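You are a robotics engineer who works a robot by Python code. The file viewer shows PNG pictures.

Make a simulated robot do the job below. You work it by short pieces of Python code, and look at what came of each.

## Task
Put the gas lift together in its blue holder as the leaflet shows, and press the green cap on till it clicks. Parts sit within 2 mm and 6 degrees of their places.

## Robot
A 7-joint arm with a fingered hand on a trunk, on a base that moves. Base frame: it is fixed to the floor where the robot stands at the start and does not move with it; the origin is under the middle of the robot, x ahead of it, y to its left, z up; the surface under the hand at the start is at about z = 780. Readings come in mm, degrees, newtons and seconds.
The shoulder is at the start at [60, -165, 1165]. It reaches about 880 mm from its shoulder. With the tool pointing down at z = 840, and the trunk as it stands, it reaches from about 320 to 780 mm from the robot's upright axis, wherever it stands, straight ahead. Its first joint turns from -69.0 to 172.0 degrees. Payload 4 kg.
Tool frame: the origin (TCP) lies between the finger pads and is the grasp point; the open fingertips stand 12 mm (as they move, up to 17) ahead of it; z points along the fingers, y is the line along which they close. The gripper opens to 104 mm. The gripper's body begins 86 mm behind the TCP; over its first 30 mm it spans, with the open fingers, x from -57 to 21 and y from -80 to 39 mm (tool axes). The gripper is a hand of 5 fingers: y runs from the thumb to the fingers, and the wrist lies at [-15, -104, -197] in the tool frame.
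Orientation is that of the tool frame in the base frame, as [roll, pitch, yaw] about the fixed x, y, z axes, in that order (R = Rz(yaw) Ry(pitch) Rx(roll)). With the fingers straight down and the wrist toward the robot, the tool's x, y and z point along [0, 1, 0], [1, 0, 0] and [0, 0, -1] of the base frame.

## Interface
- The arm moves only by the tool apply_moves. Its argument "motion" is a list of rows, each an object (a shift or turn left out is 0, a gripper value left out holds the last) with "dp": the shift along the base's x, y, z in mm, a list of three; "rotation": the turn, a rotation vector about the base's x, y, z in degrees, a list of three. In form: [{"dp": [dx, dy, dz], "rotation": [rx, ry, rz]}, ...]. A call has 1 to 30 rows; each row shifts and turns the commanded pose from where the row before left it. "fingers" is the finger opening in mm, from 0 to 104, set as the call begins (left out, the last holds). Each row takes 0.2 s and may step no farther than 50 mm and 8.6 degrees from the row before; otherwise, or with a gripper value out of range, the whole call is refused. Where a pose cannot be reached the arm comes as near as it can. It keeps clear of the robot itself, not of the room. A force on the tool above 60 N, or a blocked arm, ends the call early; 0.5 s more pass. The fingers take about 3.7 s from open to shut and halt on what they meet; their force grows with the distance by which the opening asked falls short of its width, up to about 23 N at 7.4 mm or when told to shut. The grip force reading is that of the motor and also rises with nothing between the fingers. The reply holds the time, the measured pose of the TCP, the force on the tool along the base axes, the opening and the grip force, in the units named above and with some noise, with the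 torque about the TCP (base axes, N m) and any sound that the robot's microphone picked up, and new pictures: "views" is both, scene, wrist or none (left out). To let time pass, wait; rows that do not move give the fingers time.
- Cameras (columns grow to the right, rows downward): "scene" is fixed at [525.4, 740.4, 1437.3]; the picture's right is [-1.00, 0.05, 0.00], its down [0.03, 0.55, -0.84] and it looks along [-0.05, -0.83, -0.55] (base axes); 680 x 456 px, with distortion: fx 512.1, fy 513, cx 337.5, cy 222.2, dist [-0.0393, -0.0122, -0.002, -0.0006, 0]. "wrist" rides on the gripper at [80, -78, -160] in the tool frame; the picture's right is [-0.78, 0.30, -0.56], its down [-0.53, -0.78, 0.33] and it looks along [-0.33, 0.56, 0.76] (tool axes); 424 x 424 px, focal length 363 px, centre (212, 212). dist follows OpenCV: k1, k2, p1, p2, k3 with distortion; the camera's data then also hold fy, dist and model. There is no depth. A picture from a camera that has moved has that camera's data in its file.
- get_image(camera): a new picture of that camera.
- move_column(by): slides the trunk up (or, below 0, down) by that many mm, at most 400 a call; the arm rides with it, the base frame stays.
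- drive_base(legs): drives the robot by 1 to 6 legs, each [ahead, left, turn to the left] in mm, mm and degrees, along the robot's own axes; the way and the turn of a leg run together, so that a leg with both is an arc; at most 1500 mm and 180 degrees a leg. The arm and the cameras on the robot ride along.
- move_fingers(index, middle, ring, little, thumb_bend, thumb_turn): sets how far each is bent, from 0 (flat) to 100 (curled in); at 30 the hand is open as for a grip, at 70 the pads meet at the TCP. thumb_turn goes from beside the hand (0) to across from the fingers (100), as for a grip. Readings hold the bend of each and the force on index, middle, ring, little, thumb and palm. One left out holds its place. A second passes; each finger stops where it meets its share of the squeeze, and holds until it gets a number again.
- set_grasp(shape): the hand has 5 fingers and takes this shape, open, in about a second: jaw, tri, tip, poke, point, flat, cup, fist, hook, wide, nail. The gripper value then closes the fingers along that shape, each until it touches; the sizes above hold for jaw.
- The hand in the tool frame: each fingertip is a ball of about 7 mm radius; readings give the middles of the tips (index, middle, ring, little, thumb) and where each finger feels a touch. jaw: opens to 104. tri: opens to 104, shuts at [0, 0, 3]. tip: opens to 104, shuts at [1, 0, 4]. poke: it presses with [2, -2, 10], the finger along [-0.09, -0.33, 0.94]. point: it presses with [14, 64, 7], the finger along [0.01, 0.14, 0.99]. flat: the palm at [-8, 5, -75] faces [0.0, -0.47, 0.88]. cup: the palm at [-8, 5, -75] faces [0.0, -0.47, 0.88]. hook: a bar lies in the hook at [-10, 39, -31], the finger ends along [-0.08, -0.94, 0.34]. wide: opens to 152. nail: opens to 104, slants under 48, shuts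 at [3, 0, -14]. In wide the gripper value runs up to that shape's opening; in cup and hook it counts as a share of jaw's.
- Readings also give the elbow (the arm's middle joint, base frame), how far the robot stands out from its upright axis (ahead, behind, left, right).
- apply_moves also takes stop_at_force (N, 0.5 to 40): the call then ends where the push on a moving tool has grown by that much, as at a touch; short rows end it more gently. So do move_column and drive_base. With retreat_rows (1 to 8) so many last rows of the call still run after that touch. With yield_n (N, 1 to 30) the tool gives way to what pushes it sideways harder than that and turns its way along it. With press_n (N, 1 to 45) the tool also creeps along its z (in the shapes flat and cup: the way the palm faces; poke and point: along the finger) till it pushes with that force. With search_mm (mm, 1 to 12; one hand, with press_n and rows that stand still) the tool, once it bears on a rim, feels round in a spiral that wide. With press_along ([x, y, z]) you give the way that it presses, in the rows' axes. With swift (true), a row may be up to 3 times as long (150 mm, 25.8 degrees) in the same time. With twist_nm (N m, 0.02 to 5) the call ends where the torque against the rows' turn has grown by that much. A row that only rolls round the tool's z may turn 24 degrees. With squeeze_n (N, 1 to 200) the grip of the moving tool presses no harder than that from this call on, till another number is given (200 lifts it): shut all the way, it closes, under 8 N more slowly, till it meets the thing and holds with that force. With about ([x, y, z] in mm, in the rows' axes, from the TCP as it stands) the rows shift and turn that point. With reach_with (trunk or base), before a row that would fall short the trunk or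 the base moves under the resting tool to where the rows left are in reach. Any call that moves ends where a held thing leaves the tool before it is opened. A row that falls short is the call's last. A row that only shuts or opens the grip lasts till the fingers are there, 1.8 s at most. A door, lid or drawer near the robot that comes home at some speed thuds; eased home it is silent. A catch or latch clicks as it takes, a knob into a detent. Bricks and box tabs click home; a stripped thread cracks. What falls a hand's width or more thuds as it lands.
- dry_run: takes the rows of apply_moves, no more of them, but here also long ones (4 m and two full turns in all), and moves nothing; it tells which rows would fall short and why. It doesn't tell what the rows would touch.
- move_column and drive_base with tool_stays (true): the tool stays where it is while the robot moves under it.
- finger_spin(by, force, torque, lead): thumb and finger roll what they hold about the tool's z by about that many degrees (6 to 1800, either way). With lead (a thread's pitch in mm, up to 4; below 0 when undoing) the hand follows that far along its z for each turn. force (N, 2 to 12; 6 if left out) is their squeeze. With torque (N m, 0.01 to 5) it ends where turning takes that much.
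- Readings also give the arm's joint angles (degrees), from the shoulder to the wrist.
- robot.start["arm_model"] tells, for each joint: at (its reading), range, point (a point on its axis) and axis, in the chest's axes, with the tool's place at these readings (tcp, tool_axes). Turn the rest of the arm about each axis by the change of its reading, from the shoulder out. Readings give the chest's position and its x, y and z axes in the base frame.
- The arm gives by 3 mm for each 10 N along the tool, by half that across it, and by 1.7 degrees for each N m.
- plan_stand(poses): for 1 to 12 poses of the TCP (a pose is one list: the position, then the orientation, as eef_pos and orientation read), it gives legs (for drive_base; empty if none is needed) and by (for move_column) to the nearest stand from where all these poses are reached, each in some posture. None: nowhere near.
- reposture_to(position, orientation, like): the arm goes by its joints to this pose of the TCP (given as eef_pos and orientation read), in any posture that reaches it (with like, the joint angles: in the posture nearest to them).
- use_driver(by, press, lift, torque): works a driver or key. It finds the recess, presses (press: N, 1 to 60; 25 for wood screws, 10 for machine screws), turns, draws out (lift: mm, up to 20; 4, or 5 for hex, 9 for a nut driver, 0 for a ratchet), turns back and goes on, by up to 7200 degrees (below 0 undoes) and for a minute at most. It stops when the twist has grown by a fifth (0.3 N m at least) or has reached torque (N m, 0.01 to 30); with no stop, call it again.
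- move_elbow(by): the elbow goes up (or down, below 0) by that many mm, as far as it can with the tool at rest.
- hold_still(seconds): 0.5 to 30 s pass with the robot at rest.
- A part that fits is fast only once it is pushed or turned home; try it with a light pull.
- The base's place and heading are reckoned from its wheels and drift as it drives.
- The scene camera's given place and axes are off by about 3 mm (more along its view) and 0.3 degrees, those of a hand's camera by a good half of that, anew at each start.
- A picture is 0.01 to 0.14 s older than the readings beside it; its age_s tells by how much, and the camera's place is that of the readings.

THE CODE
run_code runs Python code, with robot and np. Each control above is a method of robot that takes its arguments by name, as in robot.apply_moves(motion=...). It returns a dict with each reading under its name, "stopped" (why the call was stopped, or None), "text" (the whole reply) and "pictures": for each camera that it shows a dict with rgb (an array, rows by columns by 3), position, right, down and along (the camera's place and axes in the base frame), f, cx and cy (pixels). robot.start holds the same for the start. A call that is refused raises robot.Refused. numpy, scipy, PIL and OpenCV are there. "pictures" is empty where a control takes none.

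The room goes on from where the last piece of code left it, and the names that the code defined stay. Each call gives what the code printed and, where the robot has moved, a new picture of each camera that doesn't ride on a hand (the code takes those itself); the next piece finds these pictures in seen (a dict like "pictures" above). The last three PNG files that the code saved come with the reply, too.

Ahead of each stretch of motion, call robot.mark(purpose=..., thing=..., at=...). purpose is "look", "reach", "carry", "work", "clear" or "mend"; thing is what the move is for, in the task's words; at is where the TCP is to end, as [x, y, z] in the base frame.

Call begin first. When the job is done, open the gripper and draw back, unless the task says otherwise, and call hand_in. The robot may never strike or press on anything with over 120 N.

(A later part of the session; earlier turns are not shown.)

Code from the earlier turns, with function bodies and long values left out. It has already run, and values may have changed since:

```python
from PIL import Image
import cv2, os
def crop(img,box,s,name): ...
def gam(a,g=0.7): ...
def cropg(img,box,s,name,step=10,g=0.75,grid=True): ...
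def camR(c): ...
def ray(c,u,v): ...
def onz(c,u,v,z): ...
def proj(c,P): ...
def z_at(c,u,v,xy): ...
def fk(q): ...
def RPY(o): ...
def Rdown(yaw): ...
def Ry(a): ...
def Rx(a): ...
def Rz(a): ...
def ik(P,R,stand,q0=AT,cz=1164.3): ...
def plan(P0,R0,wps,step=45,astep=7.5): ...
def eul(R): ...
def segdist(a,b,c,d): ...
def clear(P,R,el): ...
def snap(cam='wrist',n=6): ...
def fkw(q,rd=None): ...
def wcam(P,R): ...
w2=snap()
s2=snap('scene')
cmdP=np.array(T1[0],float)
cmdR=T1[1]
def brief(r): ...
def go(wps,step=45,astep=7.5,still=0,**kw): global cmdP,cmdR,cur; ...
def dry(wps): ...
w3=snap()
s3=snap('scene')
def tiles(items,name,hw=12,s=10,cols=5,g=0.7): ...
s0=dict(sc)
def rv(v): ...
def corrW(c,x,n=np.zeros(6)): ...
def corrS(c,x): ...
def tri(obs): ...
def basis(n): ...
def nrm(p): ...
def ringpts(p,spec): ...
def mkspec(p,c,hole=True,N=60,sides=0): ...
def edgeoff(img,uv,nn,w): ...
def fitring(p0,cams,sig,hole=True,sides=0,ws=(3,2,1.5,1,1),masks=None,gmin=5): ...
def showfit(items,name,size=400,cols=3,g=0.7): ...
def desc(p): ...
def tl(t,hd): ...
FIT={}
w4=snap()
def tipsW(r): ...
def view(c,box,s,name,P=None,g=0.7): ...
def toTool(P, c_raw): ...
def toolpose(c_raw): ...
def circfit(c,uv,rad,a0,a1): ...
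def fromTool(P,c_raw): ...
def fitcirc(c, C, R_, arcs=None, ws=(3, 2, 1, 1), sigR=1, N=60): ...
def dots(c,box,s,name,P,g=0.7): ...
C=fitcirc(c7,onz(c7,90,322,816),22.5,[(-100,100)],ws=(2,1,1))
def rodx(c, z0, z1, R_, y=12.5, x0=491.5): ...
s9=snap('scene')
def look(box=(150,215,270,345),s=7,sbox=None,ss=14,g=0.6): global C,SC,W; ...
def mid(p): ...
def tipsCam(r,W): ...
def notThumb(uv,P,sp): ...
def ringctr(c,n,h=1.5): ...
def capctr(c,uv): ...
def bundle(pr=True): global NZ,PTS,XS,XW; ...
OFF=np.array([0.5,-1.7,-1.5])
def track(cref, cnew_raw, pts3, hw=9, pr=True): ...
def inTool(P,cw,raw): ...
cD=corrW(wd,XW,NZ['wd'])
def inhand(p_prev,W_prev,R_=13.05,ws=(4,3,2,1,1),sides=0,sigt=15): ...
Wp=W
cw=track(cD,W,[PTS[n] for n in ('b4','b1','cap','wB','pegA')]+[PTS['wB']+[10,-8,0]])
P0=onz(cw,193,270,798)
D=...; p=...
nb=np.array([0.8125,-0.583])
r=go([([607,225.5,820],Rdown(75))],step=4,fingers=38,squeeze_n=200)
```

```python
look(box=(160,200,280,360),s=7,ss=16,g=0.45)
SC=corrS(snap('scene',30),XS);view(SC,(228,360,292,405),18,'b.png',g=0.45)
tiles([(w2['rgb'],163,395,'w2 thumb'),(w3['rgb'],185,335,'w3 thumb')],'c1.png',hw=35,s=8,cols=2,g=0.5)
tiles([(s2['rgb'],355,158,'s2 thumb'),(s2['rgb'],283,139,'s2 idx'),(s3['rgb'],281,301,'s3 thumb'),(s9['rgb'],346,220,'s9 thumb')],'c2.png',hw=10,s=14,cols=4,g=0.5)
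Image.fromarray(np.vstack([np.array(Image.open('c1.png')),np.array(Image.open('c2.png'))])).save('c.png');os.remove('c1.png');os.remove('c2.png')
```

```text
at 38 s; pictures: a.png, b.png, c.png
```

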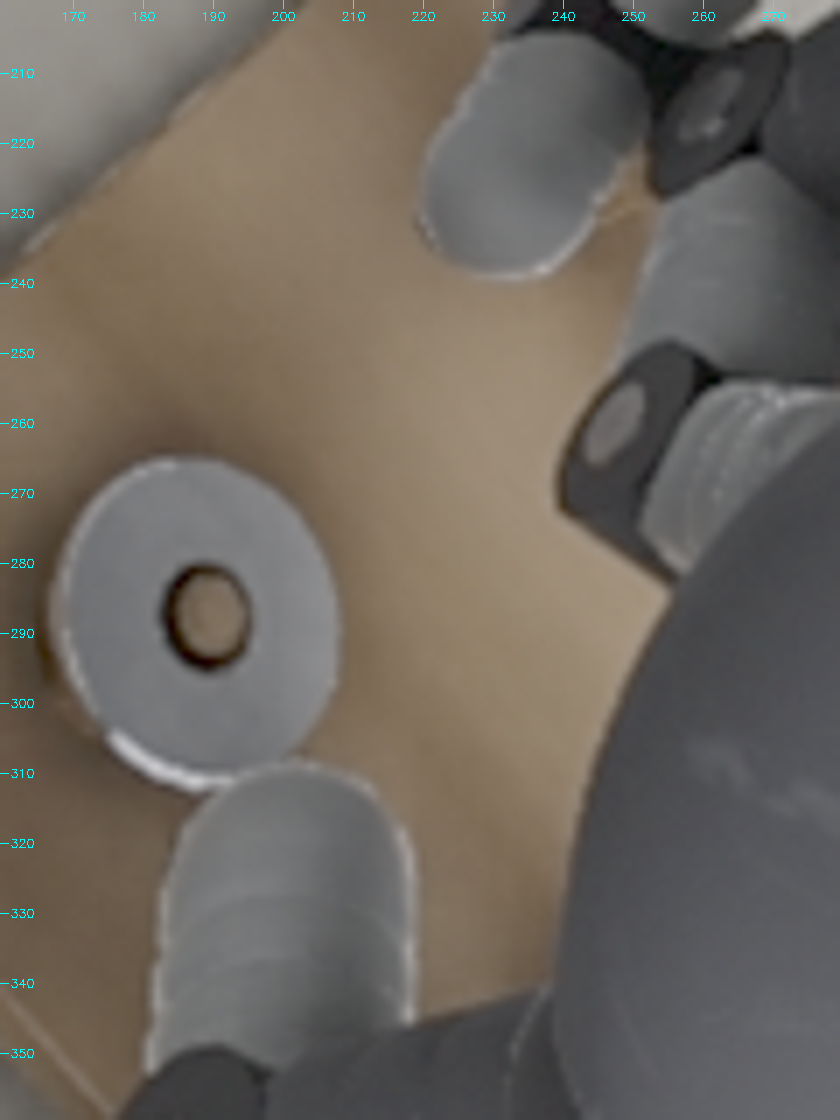

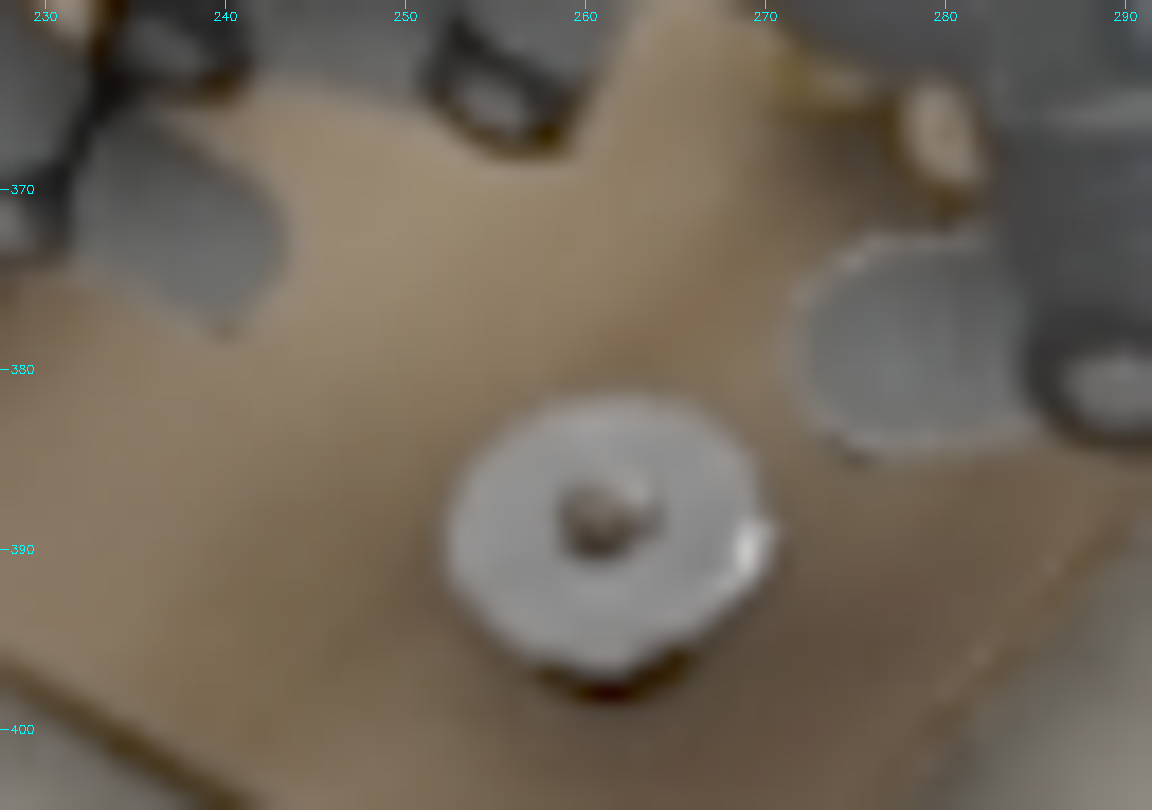

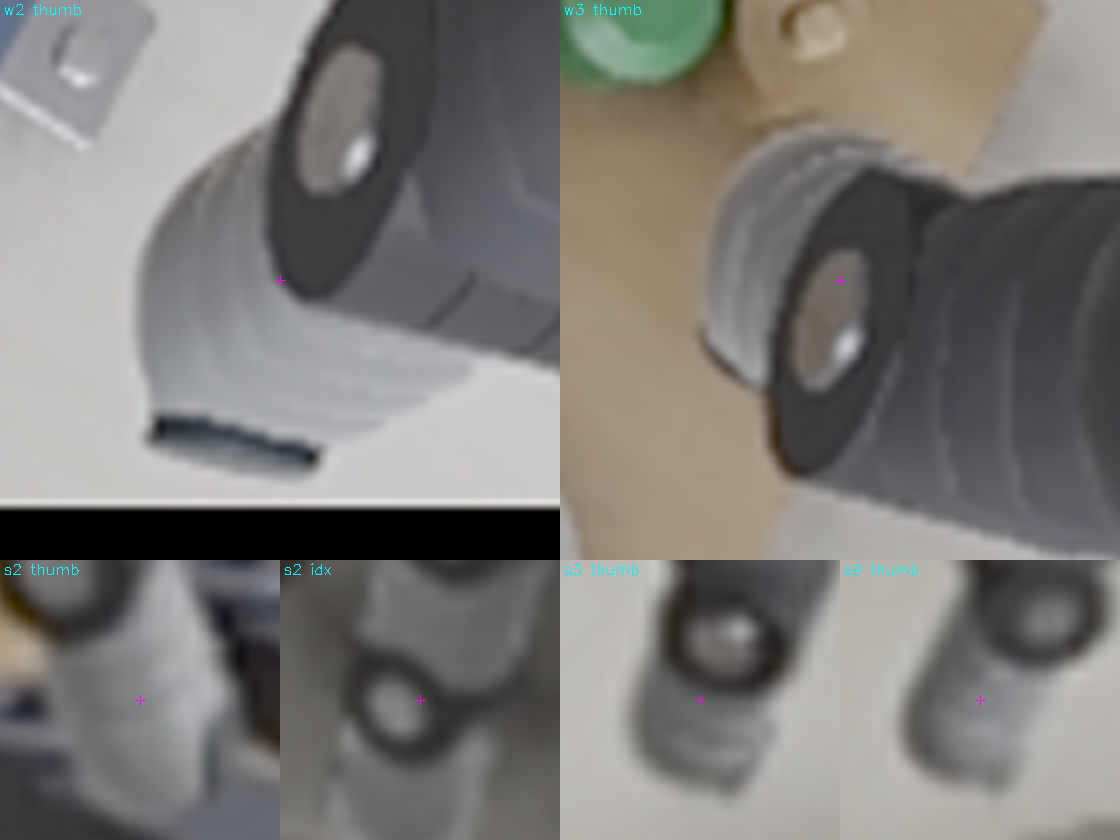

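```python
p,D=fitring([*PTS['wB'],0,0,13.1,4.5,2],[C],[10,10,10,.01,.01,.001,1,1],ws=(6,5,4,3,2,1,1));print(desc(p),toTool(p[:3],W)+OFF)
e=toTool(onz(C,*proj(C,p[:3])[0],801.5),W)+OFF;print(e)
d=cmdR@np.array([e[0]-1,e[1]+0.8,e[2]+9.2]);print(d)
robot.mark(purpose='reach',thing='washer on its peg',at=list(cmdP+d))
r=go([(cmdP+d,cmdR)],step=9,fingers=35)
look(box=(150,200,290,370),s=6,ss=14,g=0.5)
p,D=fitring([*p[:3],0,0,13.1,4.5,2],[C],[10,10,10,.01,.01,.001,1,1],ws=(6,5,4,3,2,1,1),masks=[lambda uv,P,sp:uv[:,1]<297]);print(desc(p),toTool(p[:3],W)+OFF)
print(toTool(onz(C,*proj(C,p[:3])[0],801.5),W)+OFF);Wp=W
```

```text
top [607.92 223.26 800.85] tilt 0.0 toward -63 OD 26.20 ID 9.10 h 1.26 [-1.21 -1.94 17.75]
[-0.91 -2.22 17.1 ]
[ -1.87  -1.48 -26.3 ]
{'time': 38.5, 'stopped': None, 'eef_pos': [604.0, 224.7, 795.9], 'orientation': [179.9, 0.2, 75.0], 'force': [0.1, -0.3, -0.8], 'moment': [0.01, 0.0, 0.05], 'finger_gap': 34.1, 'finger_force': 0.0, 'finger forces': [0.1, 0.1, 0.1, 0.1, 0.0, 0.1], 'joint angles': [74.8, 27.3, -102.6, 106.3, 33.4, -62.1, 76.3], 'elbow': [273.0, 27.2, 1077.0]} tips [1.9, 23.6, -14.2] [0.9, -24.6, -14.8]
  >> joints allow a turn about the tool's z of: [120.0, -40.0]
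top [606.56 226.34 803.77] tilt 0.0 toward -36 OD 26.20 ID 8.98 h 0.66 [ 1.7  -0.31 -9.6 ]
[ 0.51  0.89 -7.32]
at 39 s; pictures: scene, a.png, b.png
```

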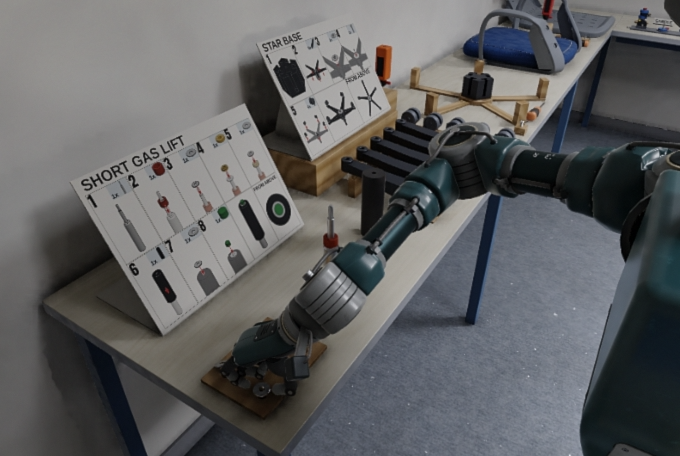

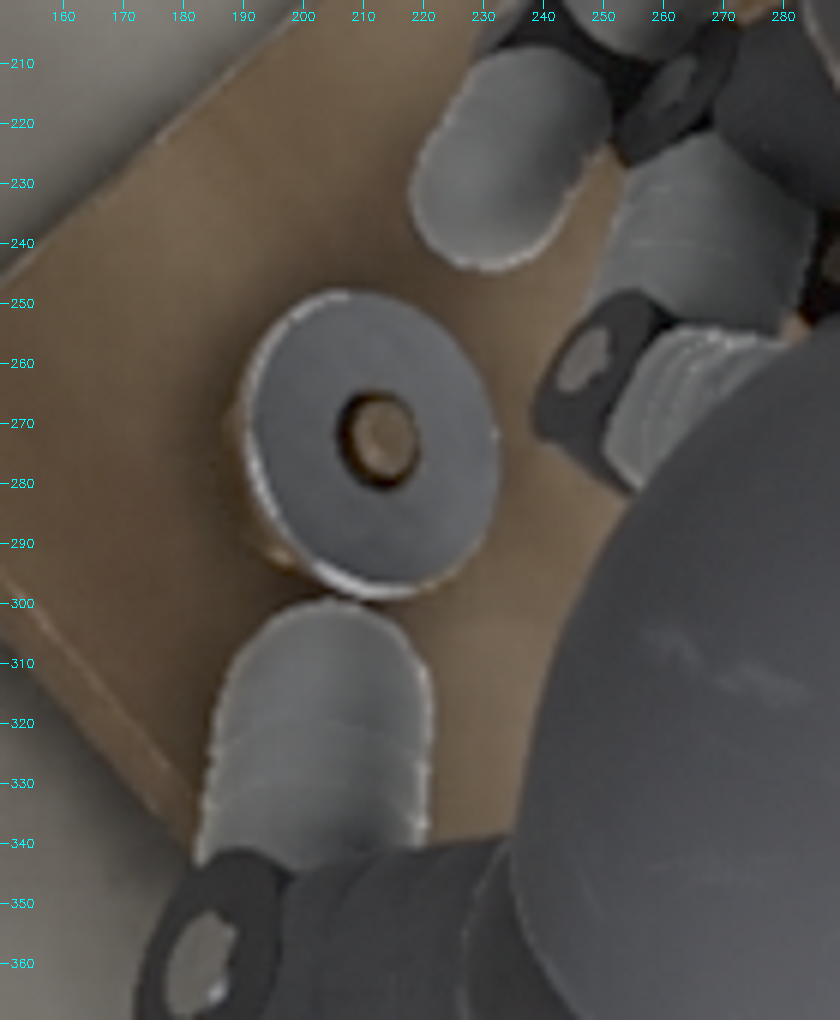

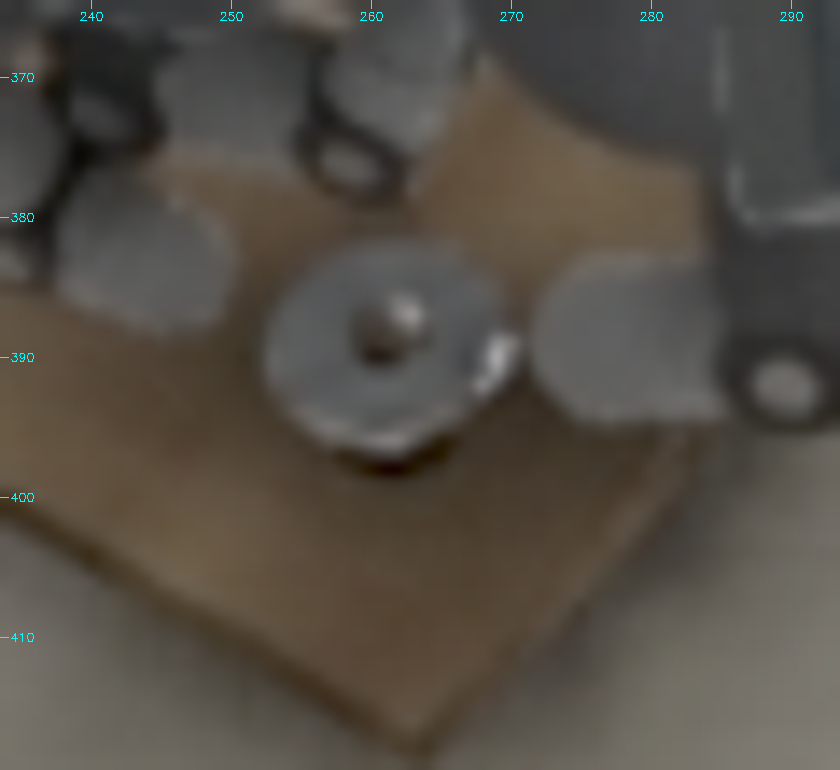

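```python
robot.mark(purpose='reach',thing='washer on its peg',at=list(cmdP+[0,0,-2]))
r=go([(cmdP+[0,0,-2],cmdR)],fingers=31)
W=snap();C=corrW(W,XW);print(toTool(onz(C,*proj(C,p[:3])[0],801.5),W)+OFF)
r=go([(cmdP,cmdR)],fingers=0,squeeze_n=5)
look(box=(160,210,270,350),s=7,ss=14,g=0.5)
p[7]=2;p,D=inhand(p,Wp,R_=13.1);Wp=W
```

```text
{'time': 39.2, 'stopped': None, 'eef_pos': [604.5, 224.3, 791.9], 'orientation': [179.8, 0.3, 75.0], 'force': [0.6, 0.7, -0.1], 'moment': [0.0, 0.02, 0.0], 'finger_gap': 30.3, 'finger_force': 0.1, 'finger forces': [0.0, 0.0, 0.1, 0.0, 0.0, 0.0], 'joint angles': [74.5, 27.2, -102.7, 106.1, 33.1, -62.0, 76.3], 'elbow': [276.4, 26.2, 1078.2]} tips [1.8, 20.9, -14.3] [1.9, -21.5, -15.6]
  >> joints allow a turn about the tool's z of: [120.0, -40.0]
[  1.43   0.42 -11.33]
{'time': 40.5, 'stopped': None, 'eef_pos': [606.2, 224.9, 792.6], 'orientation': [179.8, 0.2, 75.1], 'force': [-0.6, -0.6, 2.3], 'moment': [0.0, -0.04, 0.0], 'finger_gap': 19.5, 'finger_force': 4.8, 'finger forces': [5.9, 0.0, 0.0, 0.0, 8.0, 0.1], 'joint angles': [74.5, 27.2, -102.6, 106.1, 33.2, -62.0, 76.3], 'elbow': [276.4, 26.2, 1078.2]} tips [3.6, 17.2, -12.4] [2.9, -18.7, -15.4]
  >> mean force: [0.36, 0.13, 0.73]
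  >> touch: [[0.3, 12.2, -8.0], -, -, -, [3.4, -13.0, -9.2]]
  >> joints allow a turn about the tool's z of: [120.0, -40.0]
top [605.76 227.72 803.85] tilt 4.1 toward -14 OD 26.20 ID 8.93 h 0.46 | mid in tool [  2.68  -2.   -11.98] n [-0.    0.07 -1.  ] px [212.95 273.74]
at 40 s; pictures: scene, a.png, b.png
```

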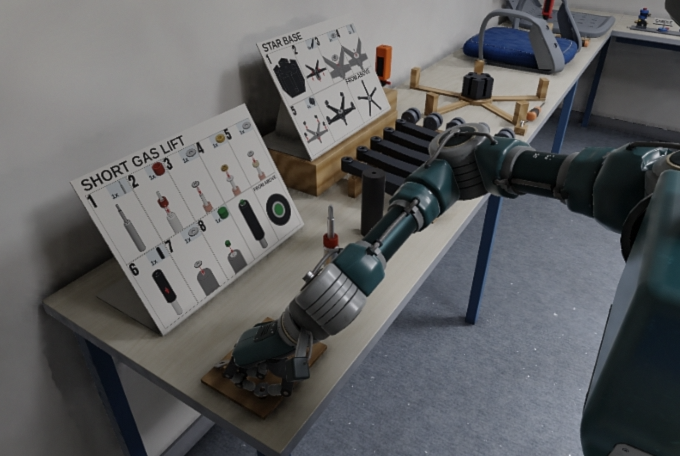

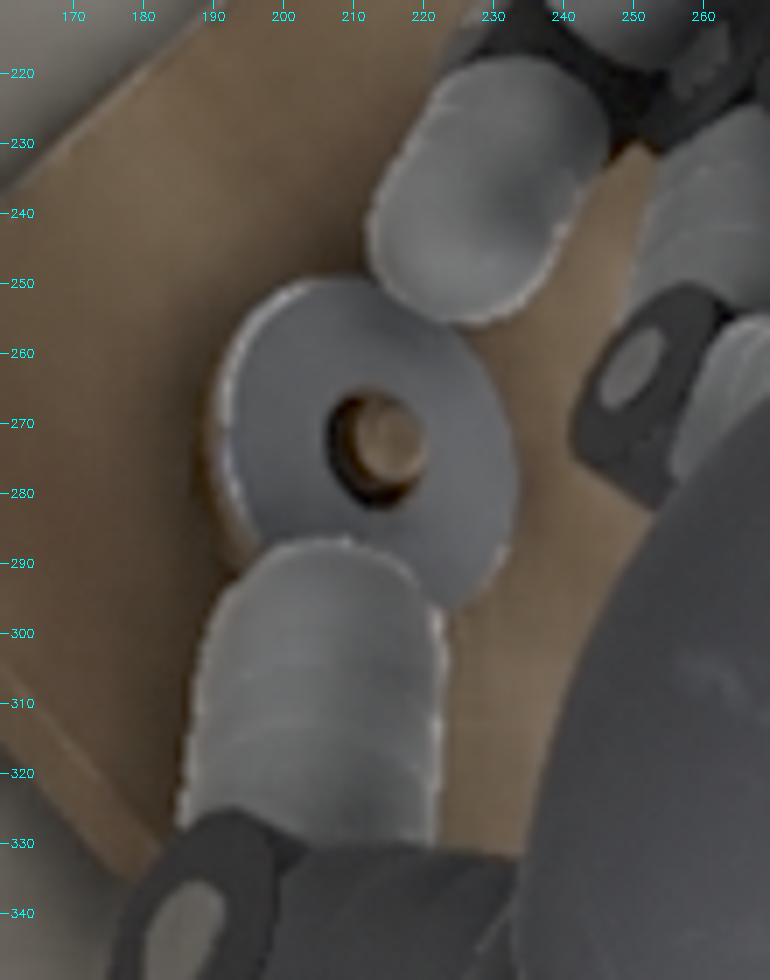

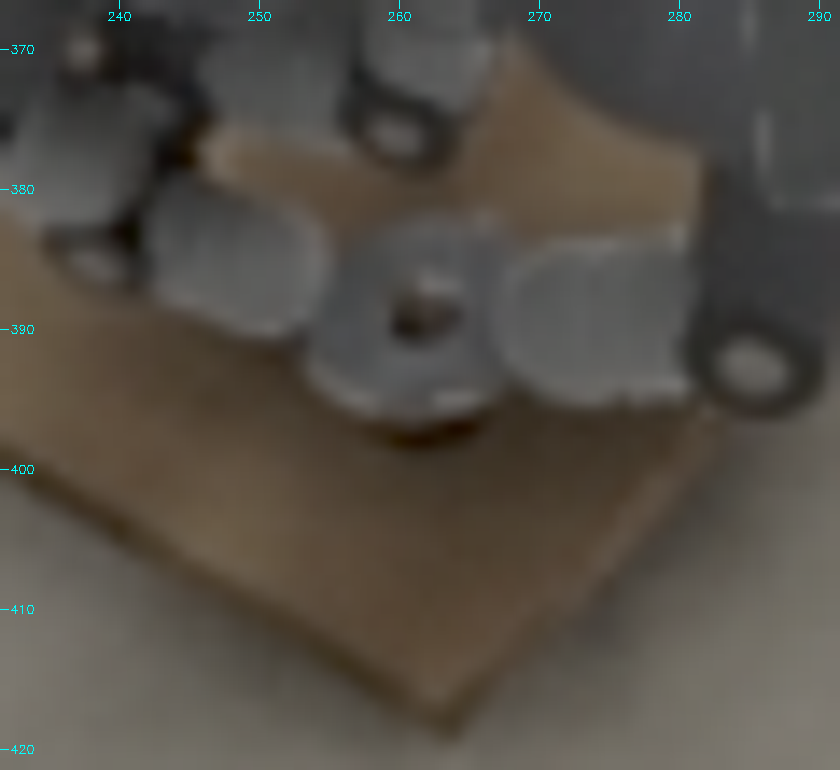

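```python
robot.mark(purpose='carry',thing='washer (step 3)',at=list(cmdP+[0,0,3.5]))
r=go([(cmdP+[0,0,3.5],cmdR)],step=1.2,still=2)
look(box=(160,210,270,350),s=7,ss=14,g=0.5)
p[7]=2;p,D=inhand(p,Wp,R_=13.1);Wp=W
```

```text
{'time': 41.6, 'stopped': None, 'eef_pos': [605.3, 224.7, 795.5], 'orientation': [179.8, 0.3, 75.0], 'force': [0.9, -1.0, 0.1], 'moment': [0.0, 0.0, 0.02], 'finger_gap': 18.4, 'finger_force': 5.2, 'finger forces': [5.2, 0.0, 0.1, 0.0, 7.3, 0.0], 'joint angles': [74.8, 27.3, -102.4, 106.3, 33.6, -62.2, 76.1], 'elbow': [274.1, 26.6, 1076.5]} tips [2.1, 16.8, -12.7] [2.7, -18.9, -14.7]
  >> mean force: [0.21, -0.03, -0.47]
  >> touch: [[0.5, 11.8, -7.3], -, -, -, [2.7, -13.7, -9.3]]
  >> joints allow a turn about the tool's z of: [120.0, -40.0]
top [605.34 226.41 805.39] tilt 6.9 toward -19 OD 26.20 ID 8.44 h 0.02 | mid in tool [  3.04  -2.03 -11.88] n [-0.01  0.12 -0.99] px [212.02 273.6 ]
at 42 s; pictures: scene, a.png, b.png
```

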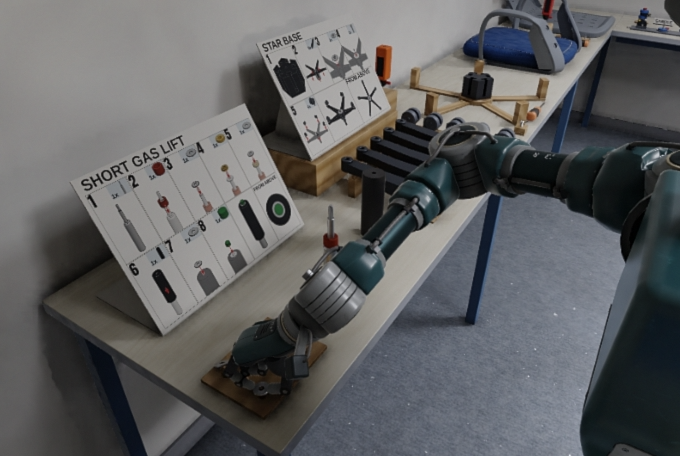

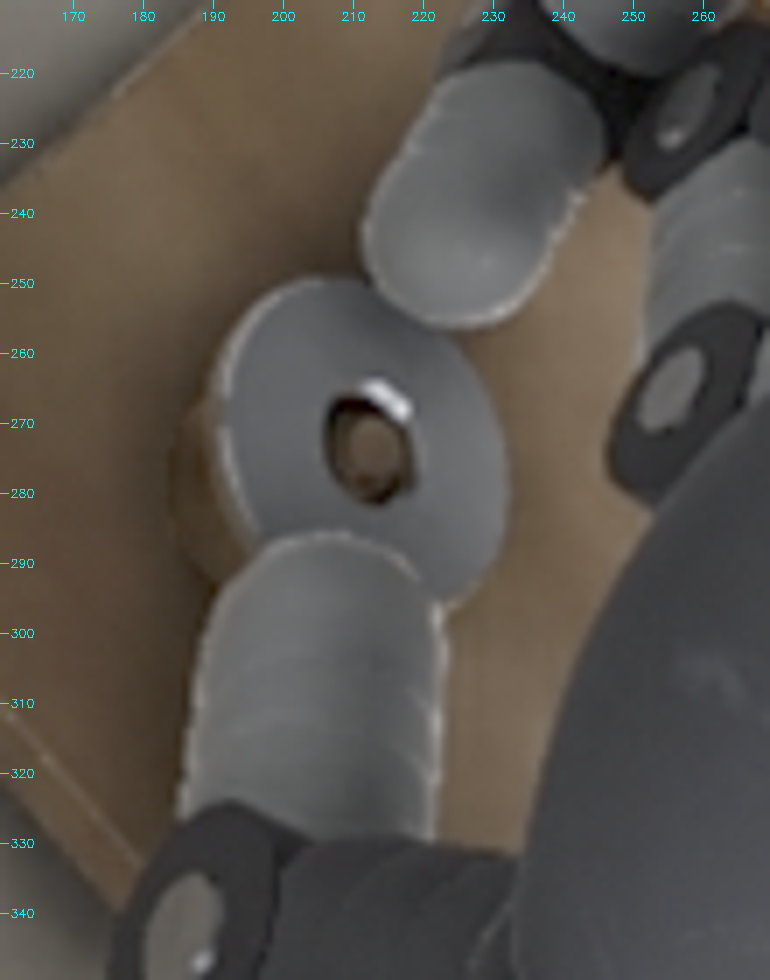

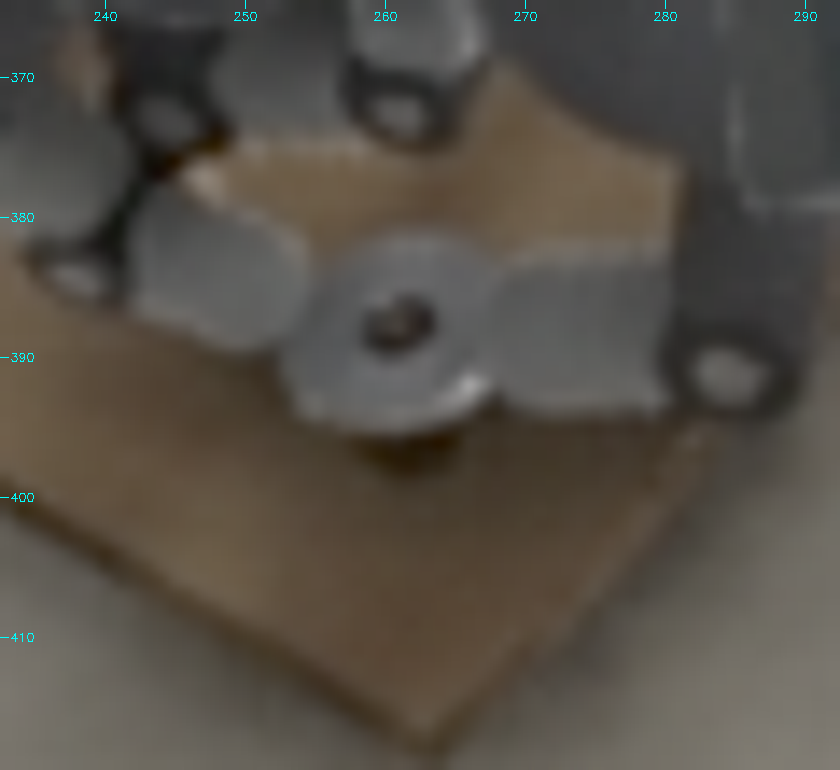

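```python
robot.mark(purpose='carry',thing='washer (step 3)',at=list(cmdP+[0,0,14]))
r=go([(cmdP+[0,0,14],cmdR)],step=2.5)
look(box=(160,210,270,350),s=7,ss=14,g=0.5)
p[7]=2;p,D=inhand(p,Wp,R_=13.1);Wp=W
```

```text
{'time': 43.1, 'stopped': None, 'eef_pos': [605.8, 224.9, 811.0], 'orientation': [179.8, 0.3, 75.0], 'force': [-0.2, 0.4, -0.2], 'moment': [-0.01, -0.02, -0.03], 'finger_gap': 19.5, 'finger_force': 5.3, 'finger forces': [6.5, 0.0, 0.0, 0.1, 11.6, 0.1], 'joint angles': [76.0, 27.6, -101.5, 107.4, 35.2, -63.3, 75.5], 'elbow': [275.3, 21.6, 1086.2]} tips [2.8, 15.6, -14.1] [3.3, -19.0, -14.7]
  >> touch: [[-0.7, 11.3, -7.8], -, -, -, [3.7, -14.2, -8.6]]
  >> joints allow a turn about the tool's z of: [120.0, -40.0]
top [605.13 228.18 820.37] tilt 3.7 toward -37 OD 26.20 ID 8.68 h 0.48 | mid in tool [  3.27  -3.09 -12.31] n [-0.03  0.06 -1.  ] px [211.78 274.95]
at 43 s; pictures: scene, a.png, b.png
```

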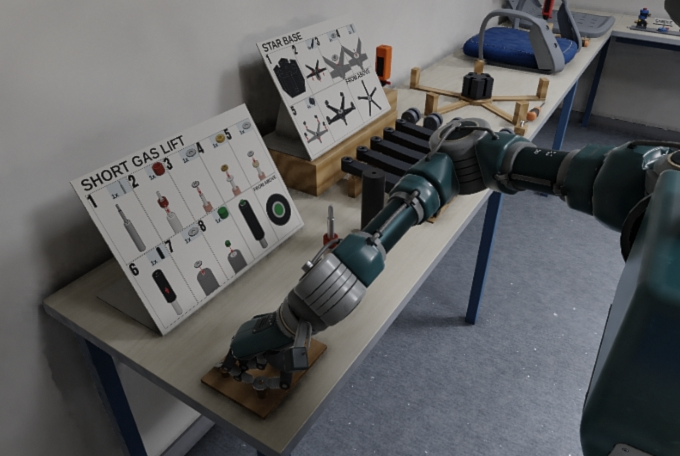

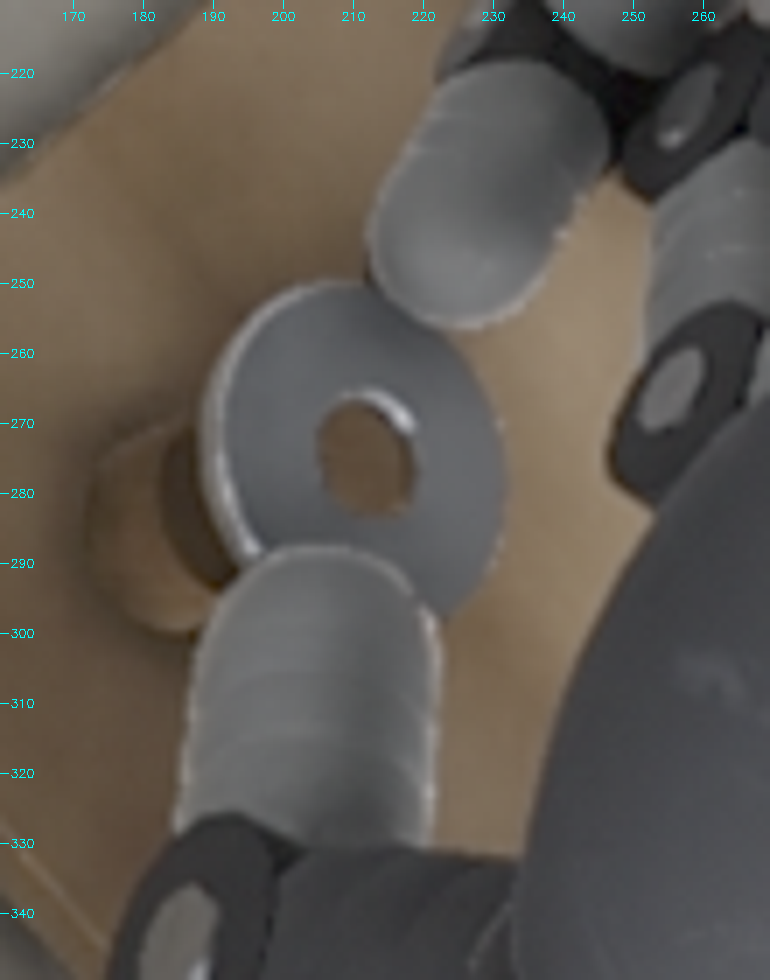

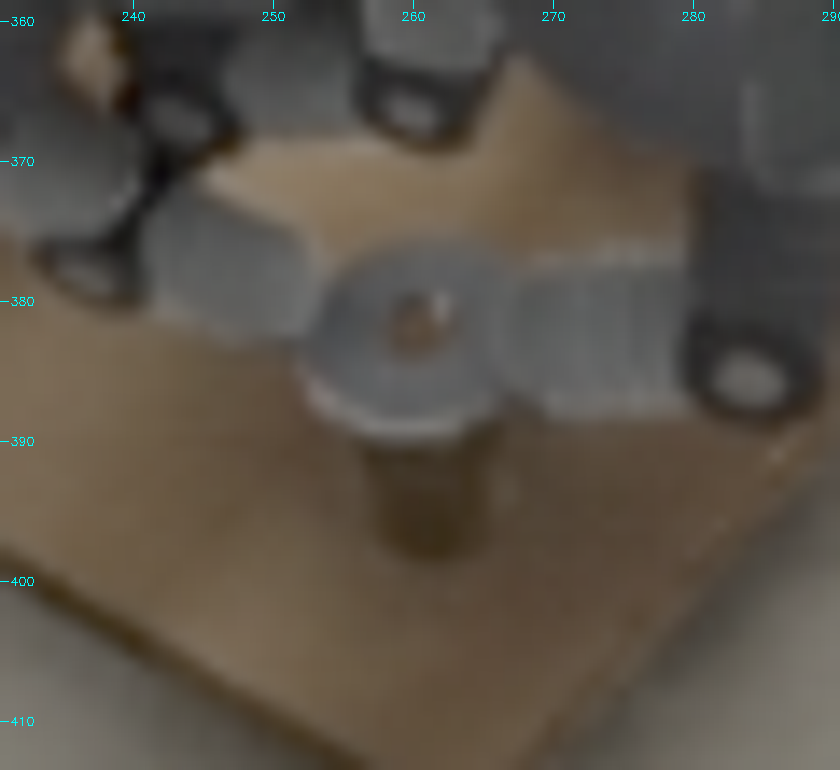

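```python
robot.mark(purpose='carry',thing='washer (step 3)',at=[491.1,11.5,994])
wps=[([600,215,840],Rdown(76)),([535,90,985],Rdown(86)),([507,40,1001],Rdown(89)),([491.1,11.5,994.5],Rdown(90))]
r=go(wps,step=38)
look(box=(120,220,270,350),s=7,ss=14,g=0.6)
p[7]=2;p,D=inhand(p,Wp,R_=13.1);Wp=W
def align(uv_hole,x_scene=None,zsh=970,Rsh=5.7,uvsh=None):
    A=fitcirc(C,[493,13.5,zsh] if uvsh is None else onz(C,*uvsh,zsh),Rsh,[(-120,120)],ws=(3,2,1.5,1,1),sigR=0.1)
    o=C['position'];r_=ray(C,*uv_hole);h=r_[:2]/np.linalg.norm(r_[:2]);l=np.array([-h[1],h[0]])
    print('shoulder',A[0],A[1],'px',proj(C,A[0])[0],'lateral (rod - part)',(A[0][:2]-o[:2])@l,'along',l);return A
A=align(proj(C,p[:3])[0])
print(fromTool(np.array([1.5,-1.4,-8])-OFF,W))
```

```text
{'time': 45.7, 'stopped': None, 'eef_pos': [491.2, 11.2, 996.8], 'orientation': [179.8, 0.0, 89.8], 'force': [0.3, 0.1, -0.9], 'moment': [0.01, 0.01, 0.0], 'finger_gap': 19.5, 'finger_force': 4.6, 'finger forces': [6.3, 0.0, 0.1, 0.0, 12.4, 0.0], 'joint angles': [97.2, 65.4, -93.3, 109.1, 87.7, -55.4, 10.1], 'elbow': [64.4, -19.8, 1181.8]} tips [2.8, 15.6, -14.1] [3.0, -19.7, -13.5]
  >> touch: [[-0.6, 12.0, -8.4], -, -, -, [2.8, -13.8, -9.3]]
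  >> joints allow a turn about the tool's z of: [180.0, -170.0]
top [ 494.47   10.65 1000.37] tilt 3.5 toward -25 OD 26.20 ID 10.06 h 2.68 | mid in tool [-0.53  0.83 -4.3 ] n [-0.03  0.06 -1.  ] px [212.38 274.46]
shoulder [492.17  12.68 970.  ] 5.622541146203323 px [179.45 286.96] lateral (rod - part) -0.22137937866892754 along [0.71 0.7 ]
[ 492.16   12.74 1002.72]
at 46 s; pictures: scene, a.png, b.png
```

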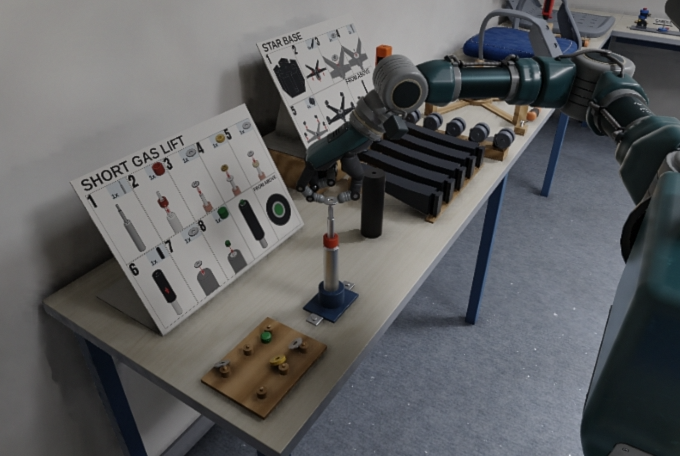

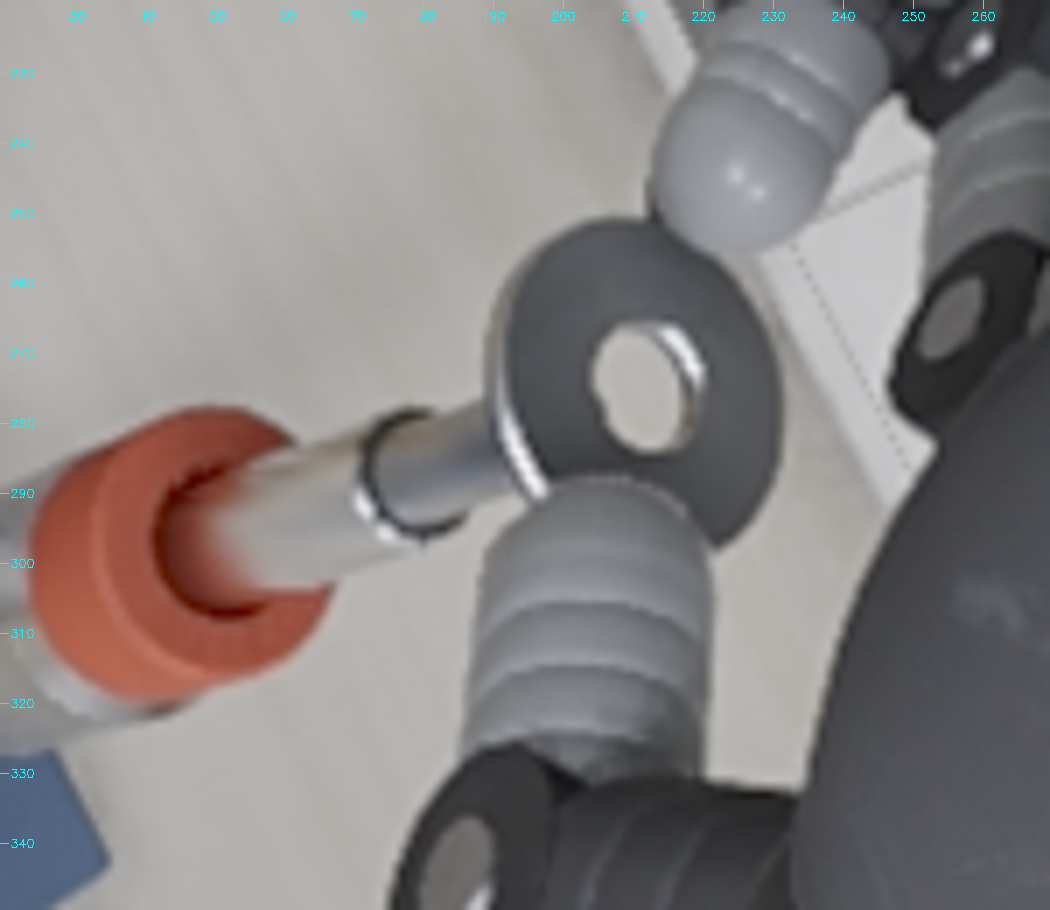

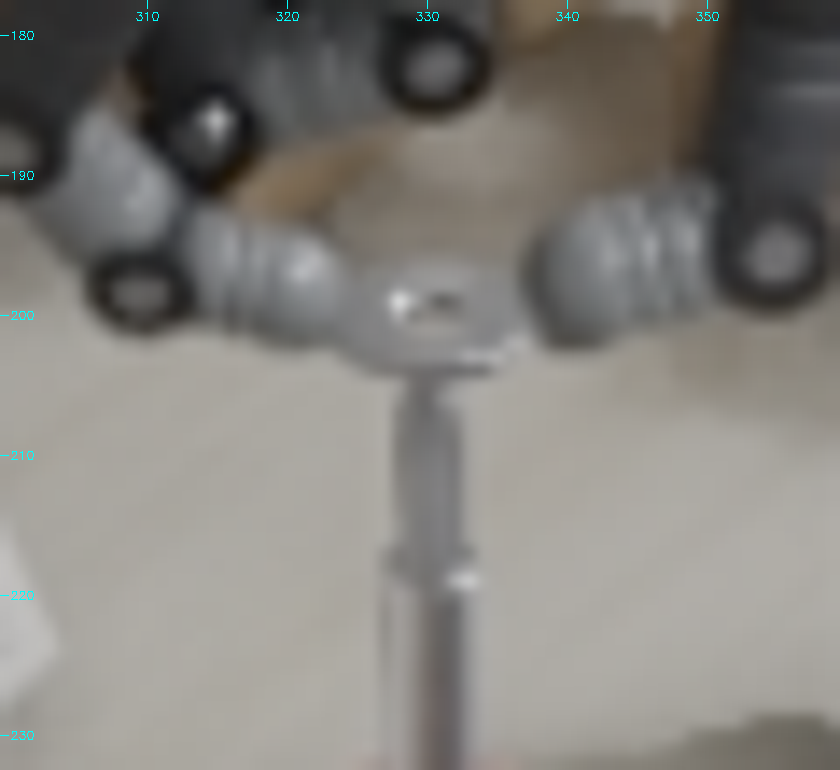

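```python
robot.mark(purpose='carry',thing='washer (step 3)',at=[491.2,11.3,968.5])
r=go([([491.2,11.3,968.5],cmdR)],step=4,stop_at_force=3)
look(box=(120,220,270,350),s=7,ss=14,g=0.6)
```

```text
{'time': 47.8, 'stopped': None, 'eef_pos': [491.5, 12.1, 969.7], 'orientation': [179.9, 0.0, 89.7], 'force': [-0.3, 0.2, 0.8], 'moment': [-0.01, -0.02, 0.0], 'finger_gap': 18.8, 'finger_force': 4.5, 'finger forces': [5.3, 0.0, 0.1, 0.0, 12.0, 0.0], 'joint angles': [95.0, 65.4, -95.6, 109.3, 85.0, -51.7, 10.7], 'elbow': [70.6, -24.2, 1177.1]} tips [2.8, 15.6, -14.1] [0.9, -19.1, -14.0]
  >> touch: [[-2.1, 10.7, -7.8], -, -, -, [0.7, -14.0, -7.6]]
  >> joints allow a turn about the tool's z of: [160.0, -170.0]
at 48 s; pictures: scene, a.png, b.png
```

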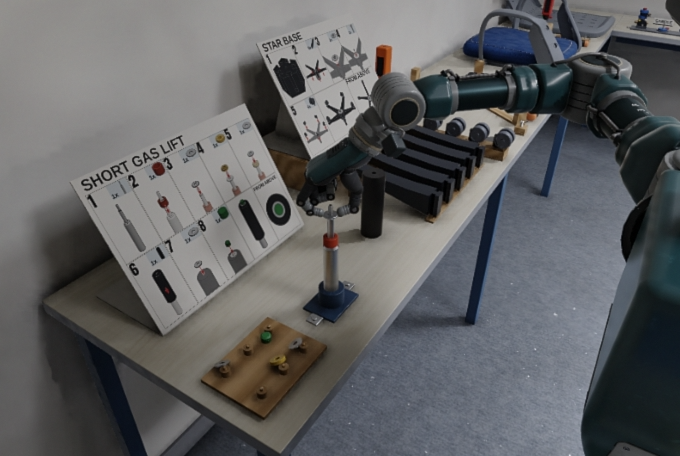

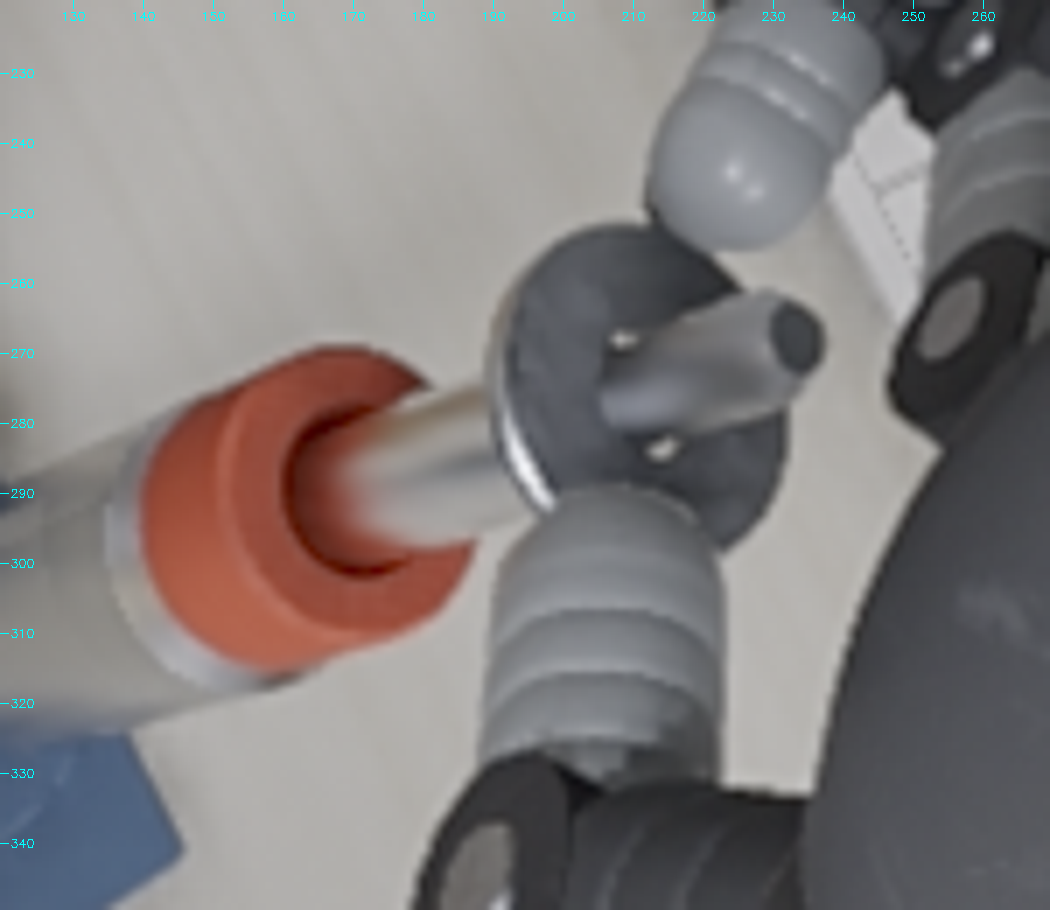

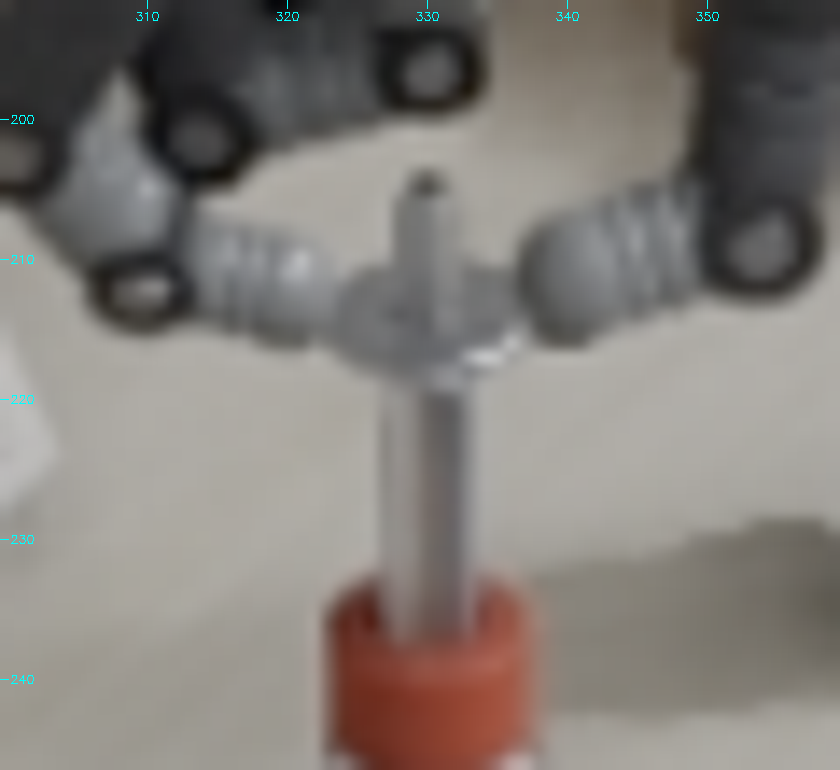

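```python
robot.mark(purpose='clear',thing='washer (step 3)',at=list(cmdP))
r=go([(cmdP,cmdR)],fingers=42)
look(box=(120,220,270,350),s=6,ss=12,g=0.6)
c3=corrW(w3,XW,NZ['w3']);cS=corrS(s0,XS);c4=corrW(w4,XW,NZ['w4'])
POST={}
for n,uw,us in (('bear',(70.3,343),(282.8,364.3)),('C',(131.5,388.5),(303.3,343.3)),('cap',(182.5,303.6),(267.8,326))):
    POST[n]=tri([(c3,uw),(cS,us)]);print(n,POST[n],onz(c3,*uw,803.5),onz(cS,*us,803.5))
POST['red']=PTS['red'];POST['A']=PTS['wA'];POST['B']=PTS['wB']
it=[]
for n,cams in (('bear',[c3,c4]),('wC',[c3])):
    p0=FIT[n].copy();p0[:3]=PTS[n];p0[5]=13
    p,D=fitring(p0,cams,[2,2,1,10,10,.1,1,1]);print(n,desc(p),mid(p));FIT[n]=p
def topview(c,z,ctr,hw,s,name,g=0.6,marks=()):
    xs=np.arange(-hw,hw,1/s);X,Y=np.meshgrid(ctr[0]+xs,ctr[1]-xs)
    uv=proj(c,np.c_[X.ravel(),Y.ravel(),np.full(X.size,z)]).reshape(*X.shape,2).astype(np.float32)
    im=cv2.remap(gam(c['rgb'],g),uv[...,0],uv[...,1],cv2.INTER_CUBIC)
    f=lambda x,y:(int((x-ctr[0]+hw)*s),int((ctr[1]-y+hw)*s))
    for x in range(int(ctr[0]-hw)//20*20+20,int(ctr[0]+hw),20): cv2.putText(im,'|'+str(x),(f(x,0)[0],14),0,.45,(0,255,255),1)
    for y in range(int(ctr[1]-hw)//20*20+20,int(ctr[1]+hw),20): cv2.putText(im,'_'+str(y),(0,f(0,y)[1]),0,.45,(0,255,255),1)
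    for (x,y,r_) in marks: cv2.circle(im,f(x,y),int(r_*s),(255,0,255),1)
    Image.fromarray(im).save(name)
topview(c3,799,(600,155),95,5.5,'c.png',marks=[(*POST[n][:2],8) for n in POST])
```

```text
{'time': 49.4, 'stopped': None, 'eef_pos': [491.5, 12.0, 969.9], 'orientation': [179.9, 0.0, 89.7], 'force': [0.4, 0.2, -1.4], 'moment': [0.02, -0.01, -0.01], 'finger_gap': 41.9, 'finger_force': 0.1, 'finger forces': [0.1, 0.1, 0.0, 0.0, 0.0, 0.0], 'joint angles': [95.0, 65.5, -95.6, 109.3, 85.0, -51.7, 10.7], 'elbow': [70.6, -24.2, 1177.1]} tips [1.8, 28.4, -13.8] [1.3, -28.5, -15.4]
  >> mean force: [0.08, -0.13, 0.05]
  >> joints allow a turn about the tool's z of: [160.0, -170.0]
bear [575.88 180.95 803.77] [575.54 180.87 803.5 ] [576.25 180.73 803.5 ]
C [543.49 135.59 801.75] [543.45 136.26 803.5 ] [543.59 137.32 803.5 ]
cap [604.7   90.89 800.74] [603.7   92.54 803.5 ] [604.91  93.59 803.5 ]
bear top [586.51 163.39 799.68] tilt 30.3 toward -56 OD 25.95 ID 8.88 h 5.42 [585.74 164.52 797.34]
wC top [557.7  128.2  795.58] tilt 34.0 toward -23 OD 25.75 ID 8.60 h 2.38 [557.09 128.46 794.59]
at 49 s; pictures: scene, a.png, b.png, c.png
```

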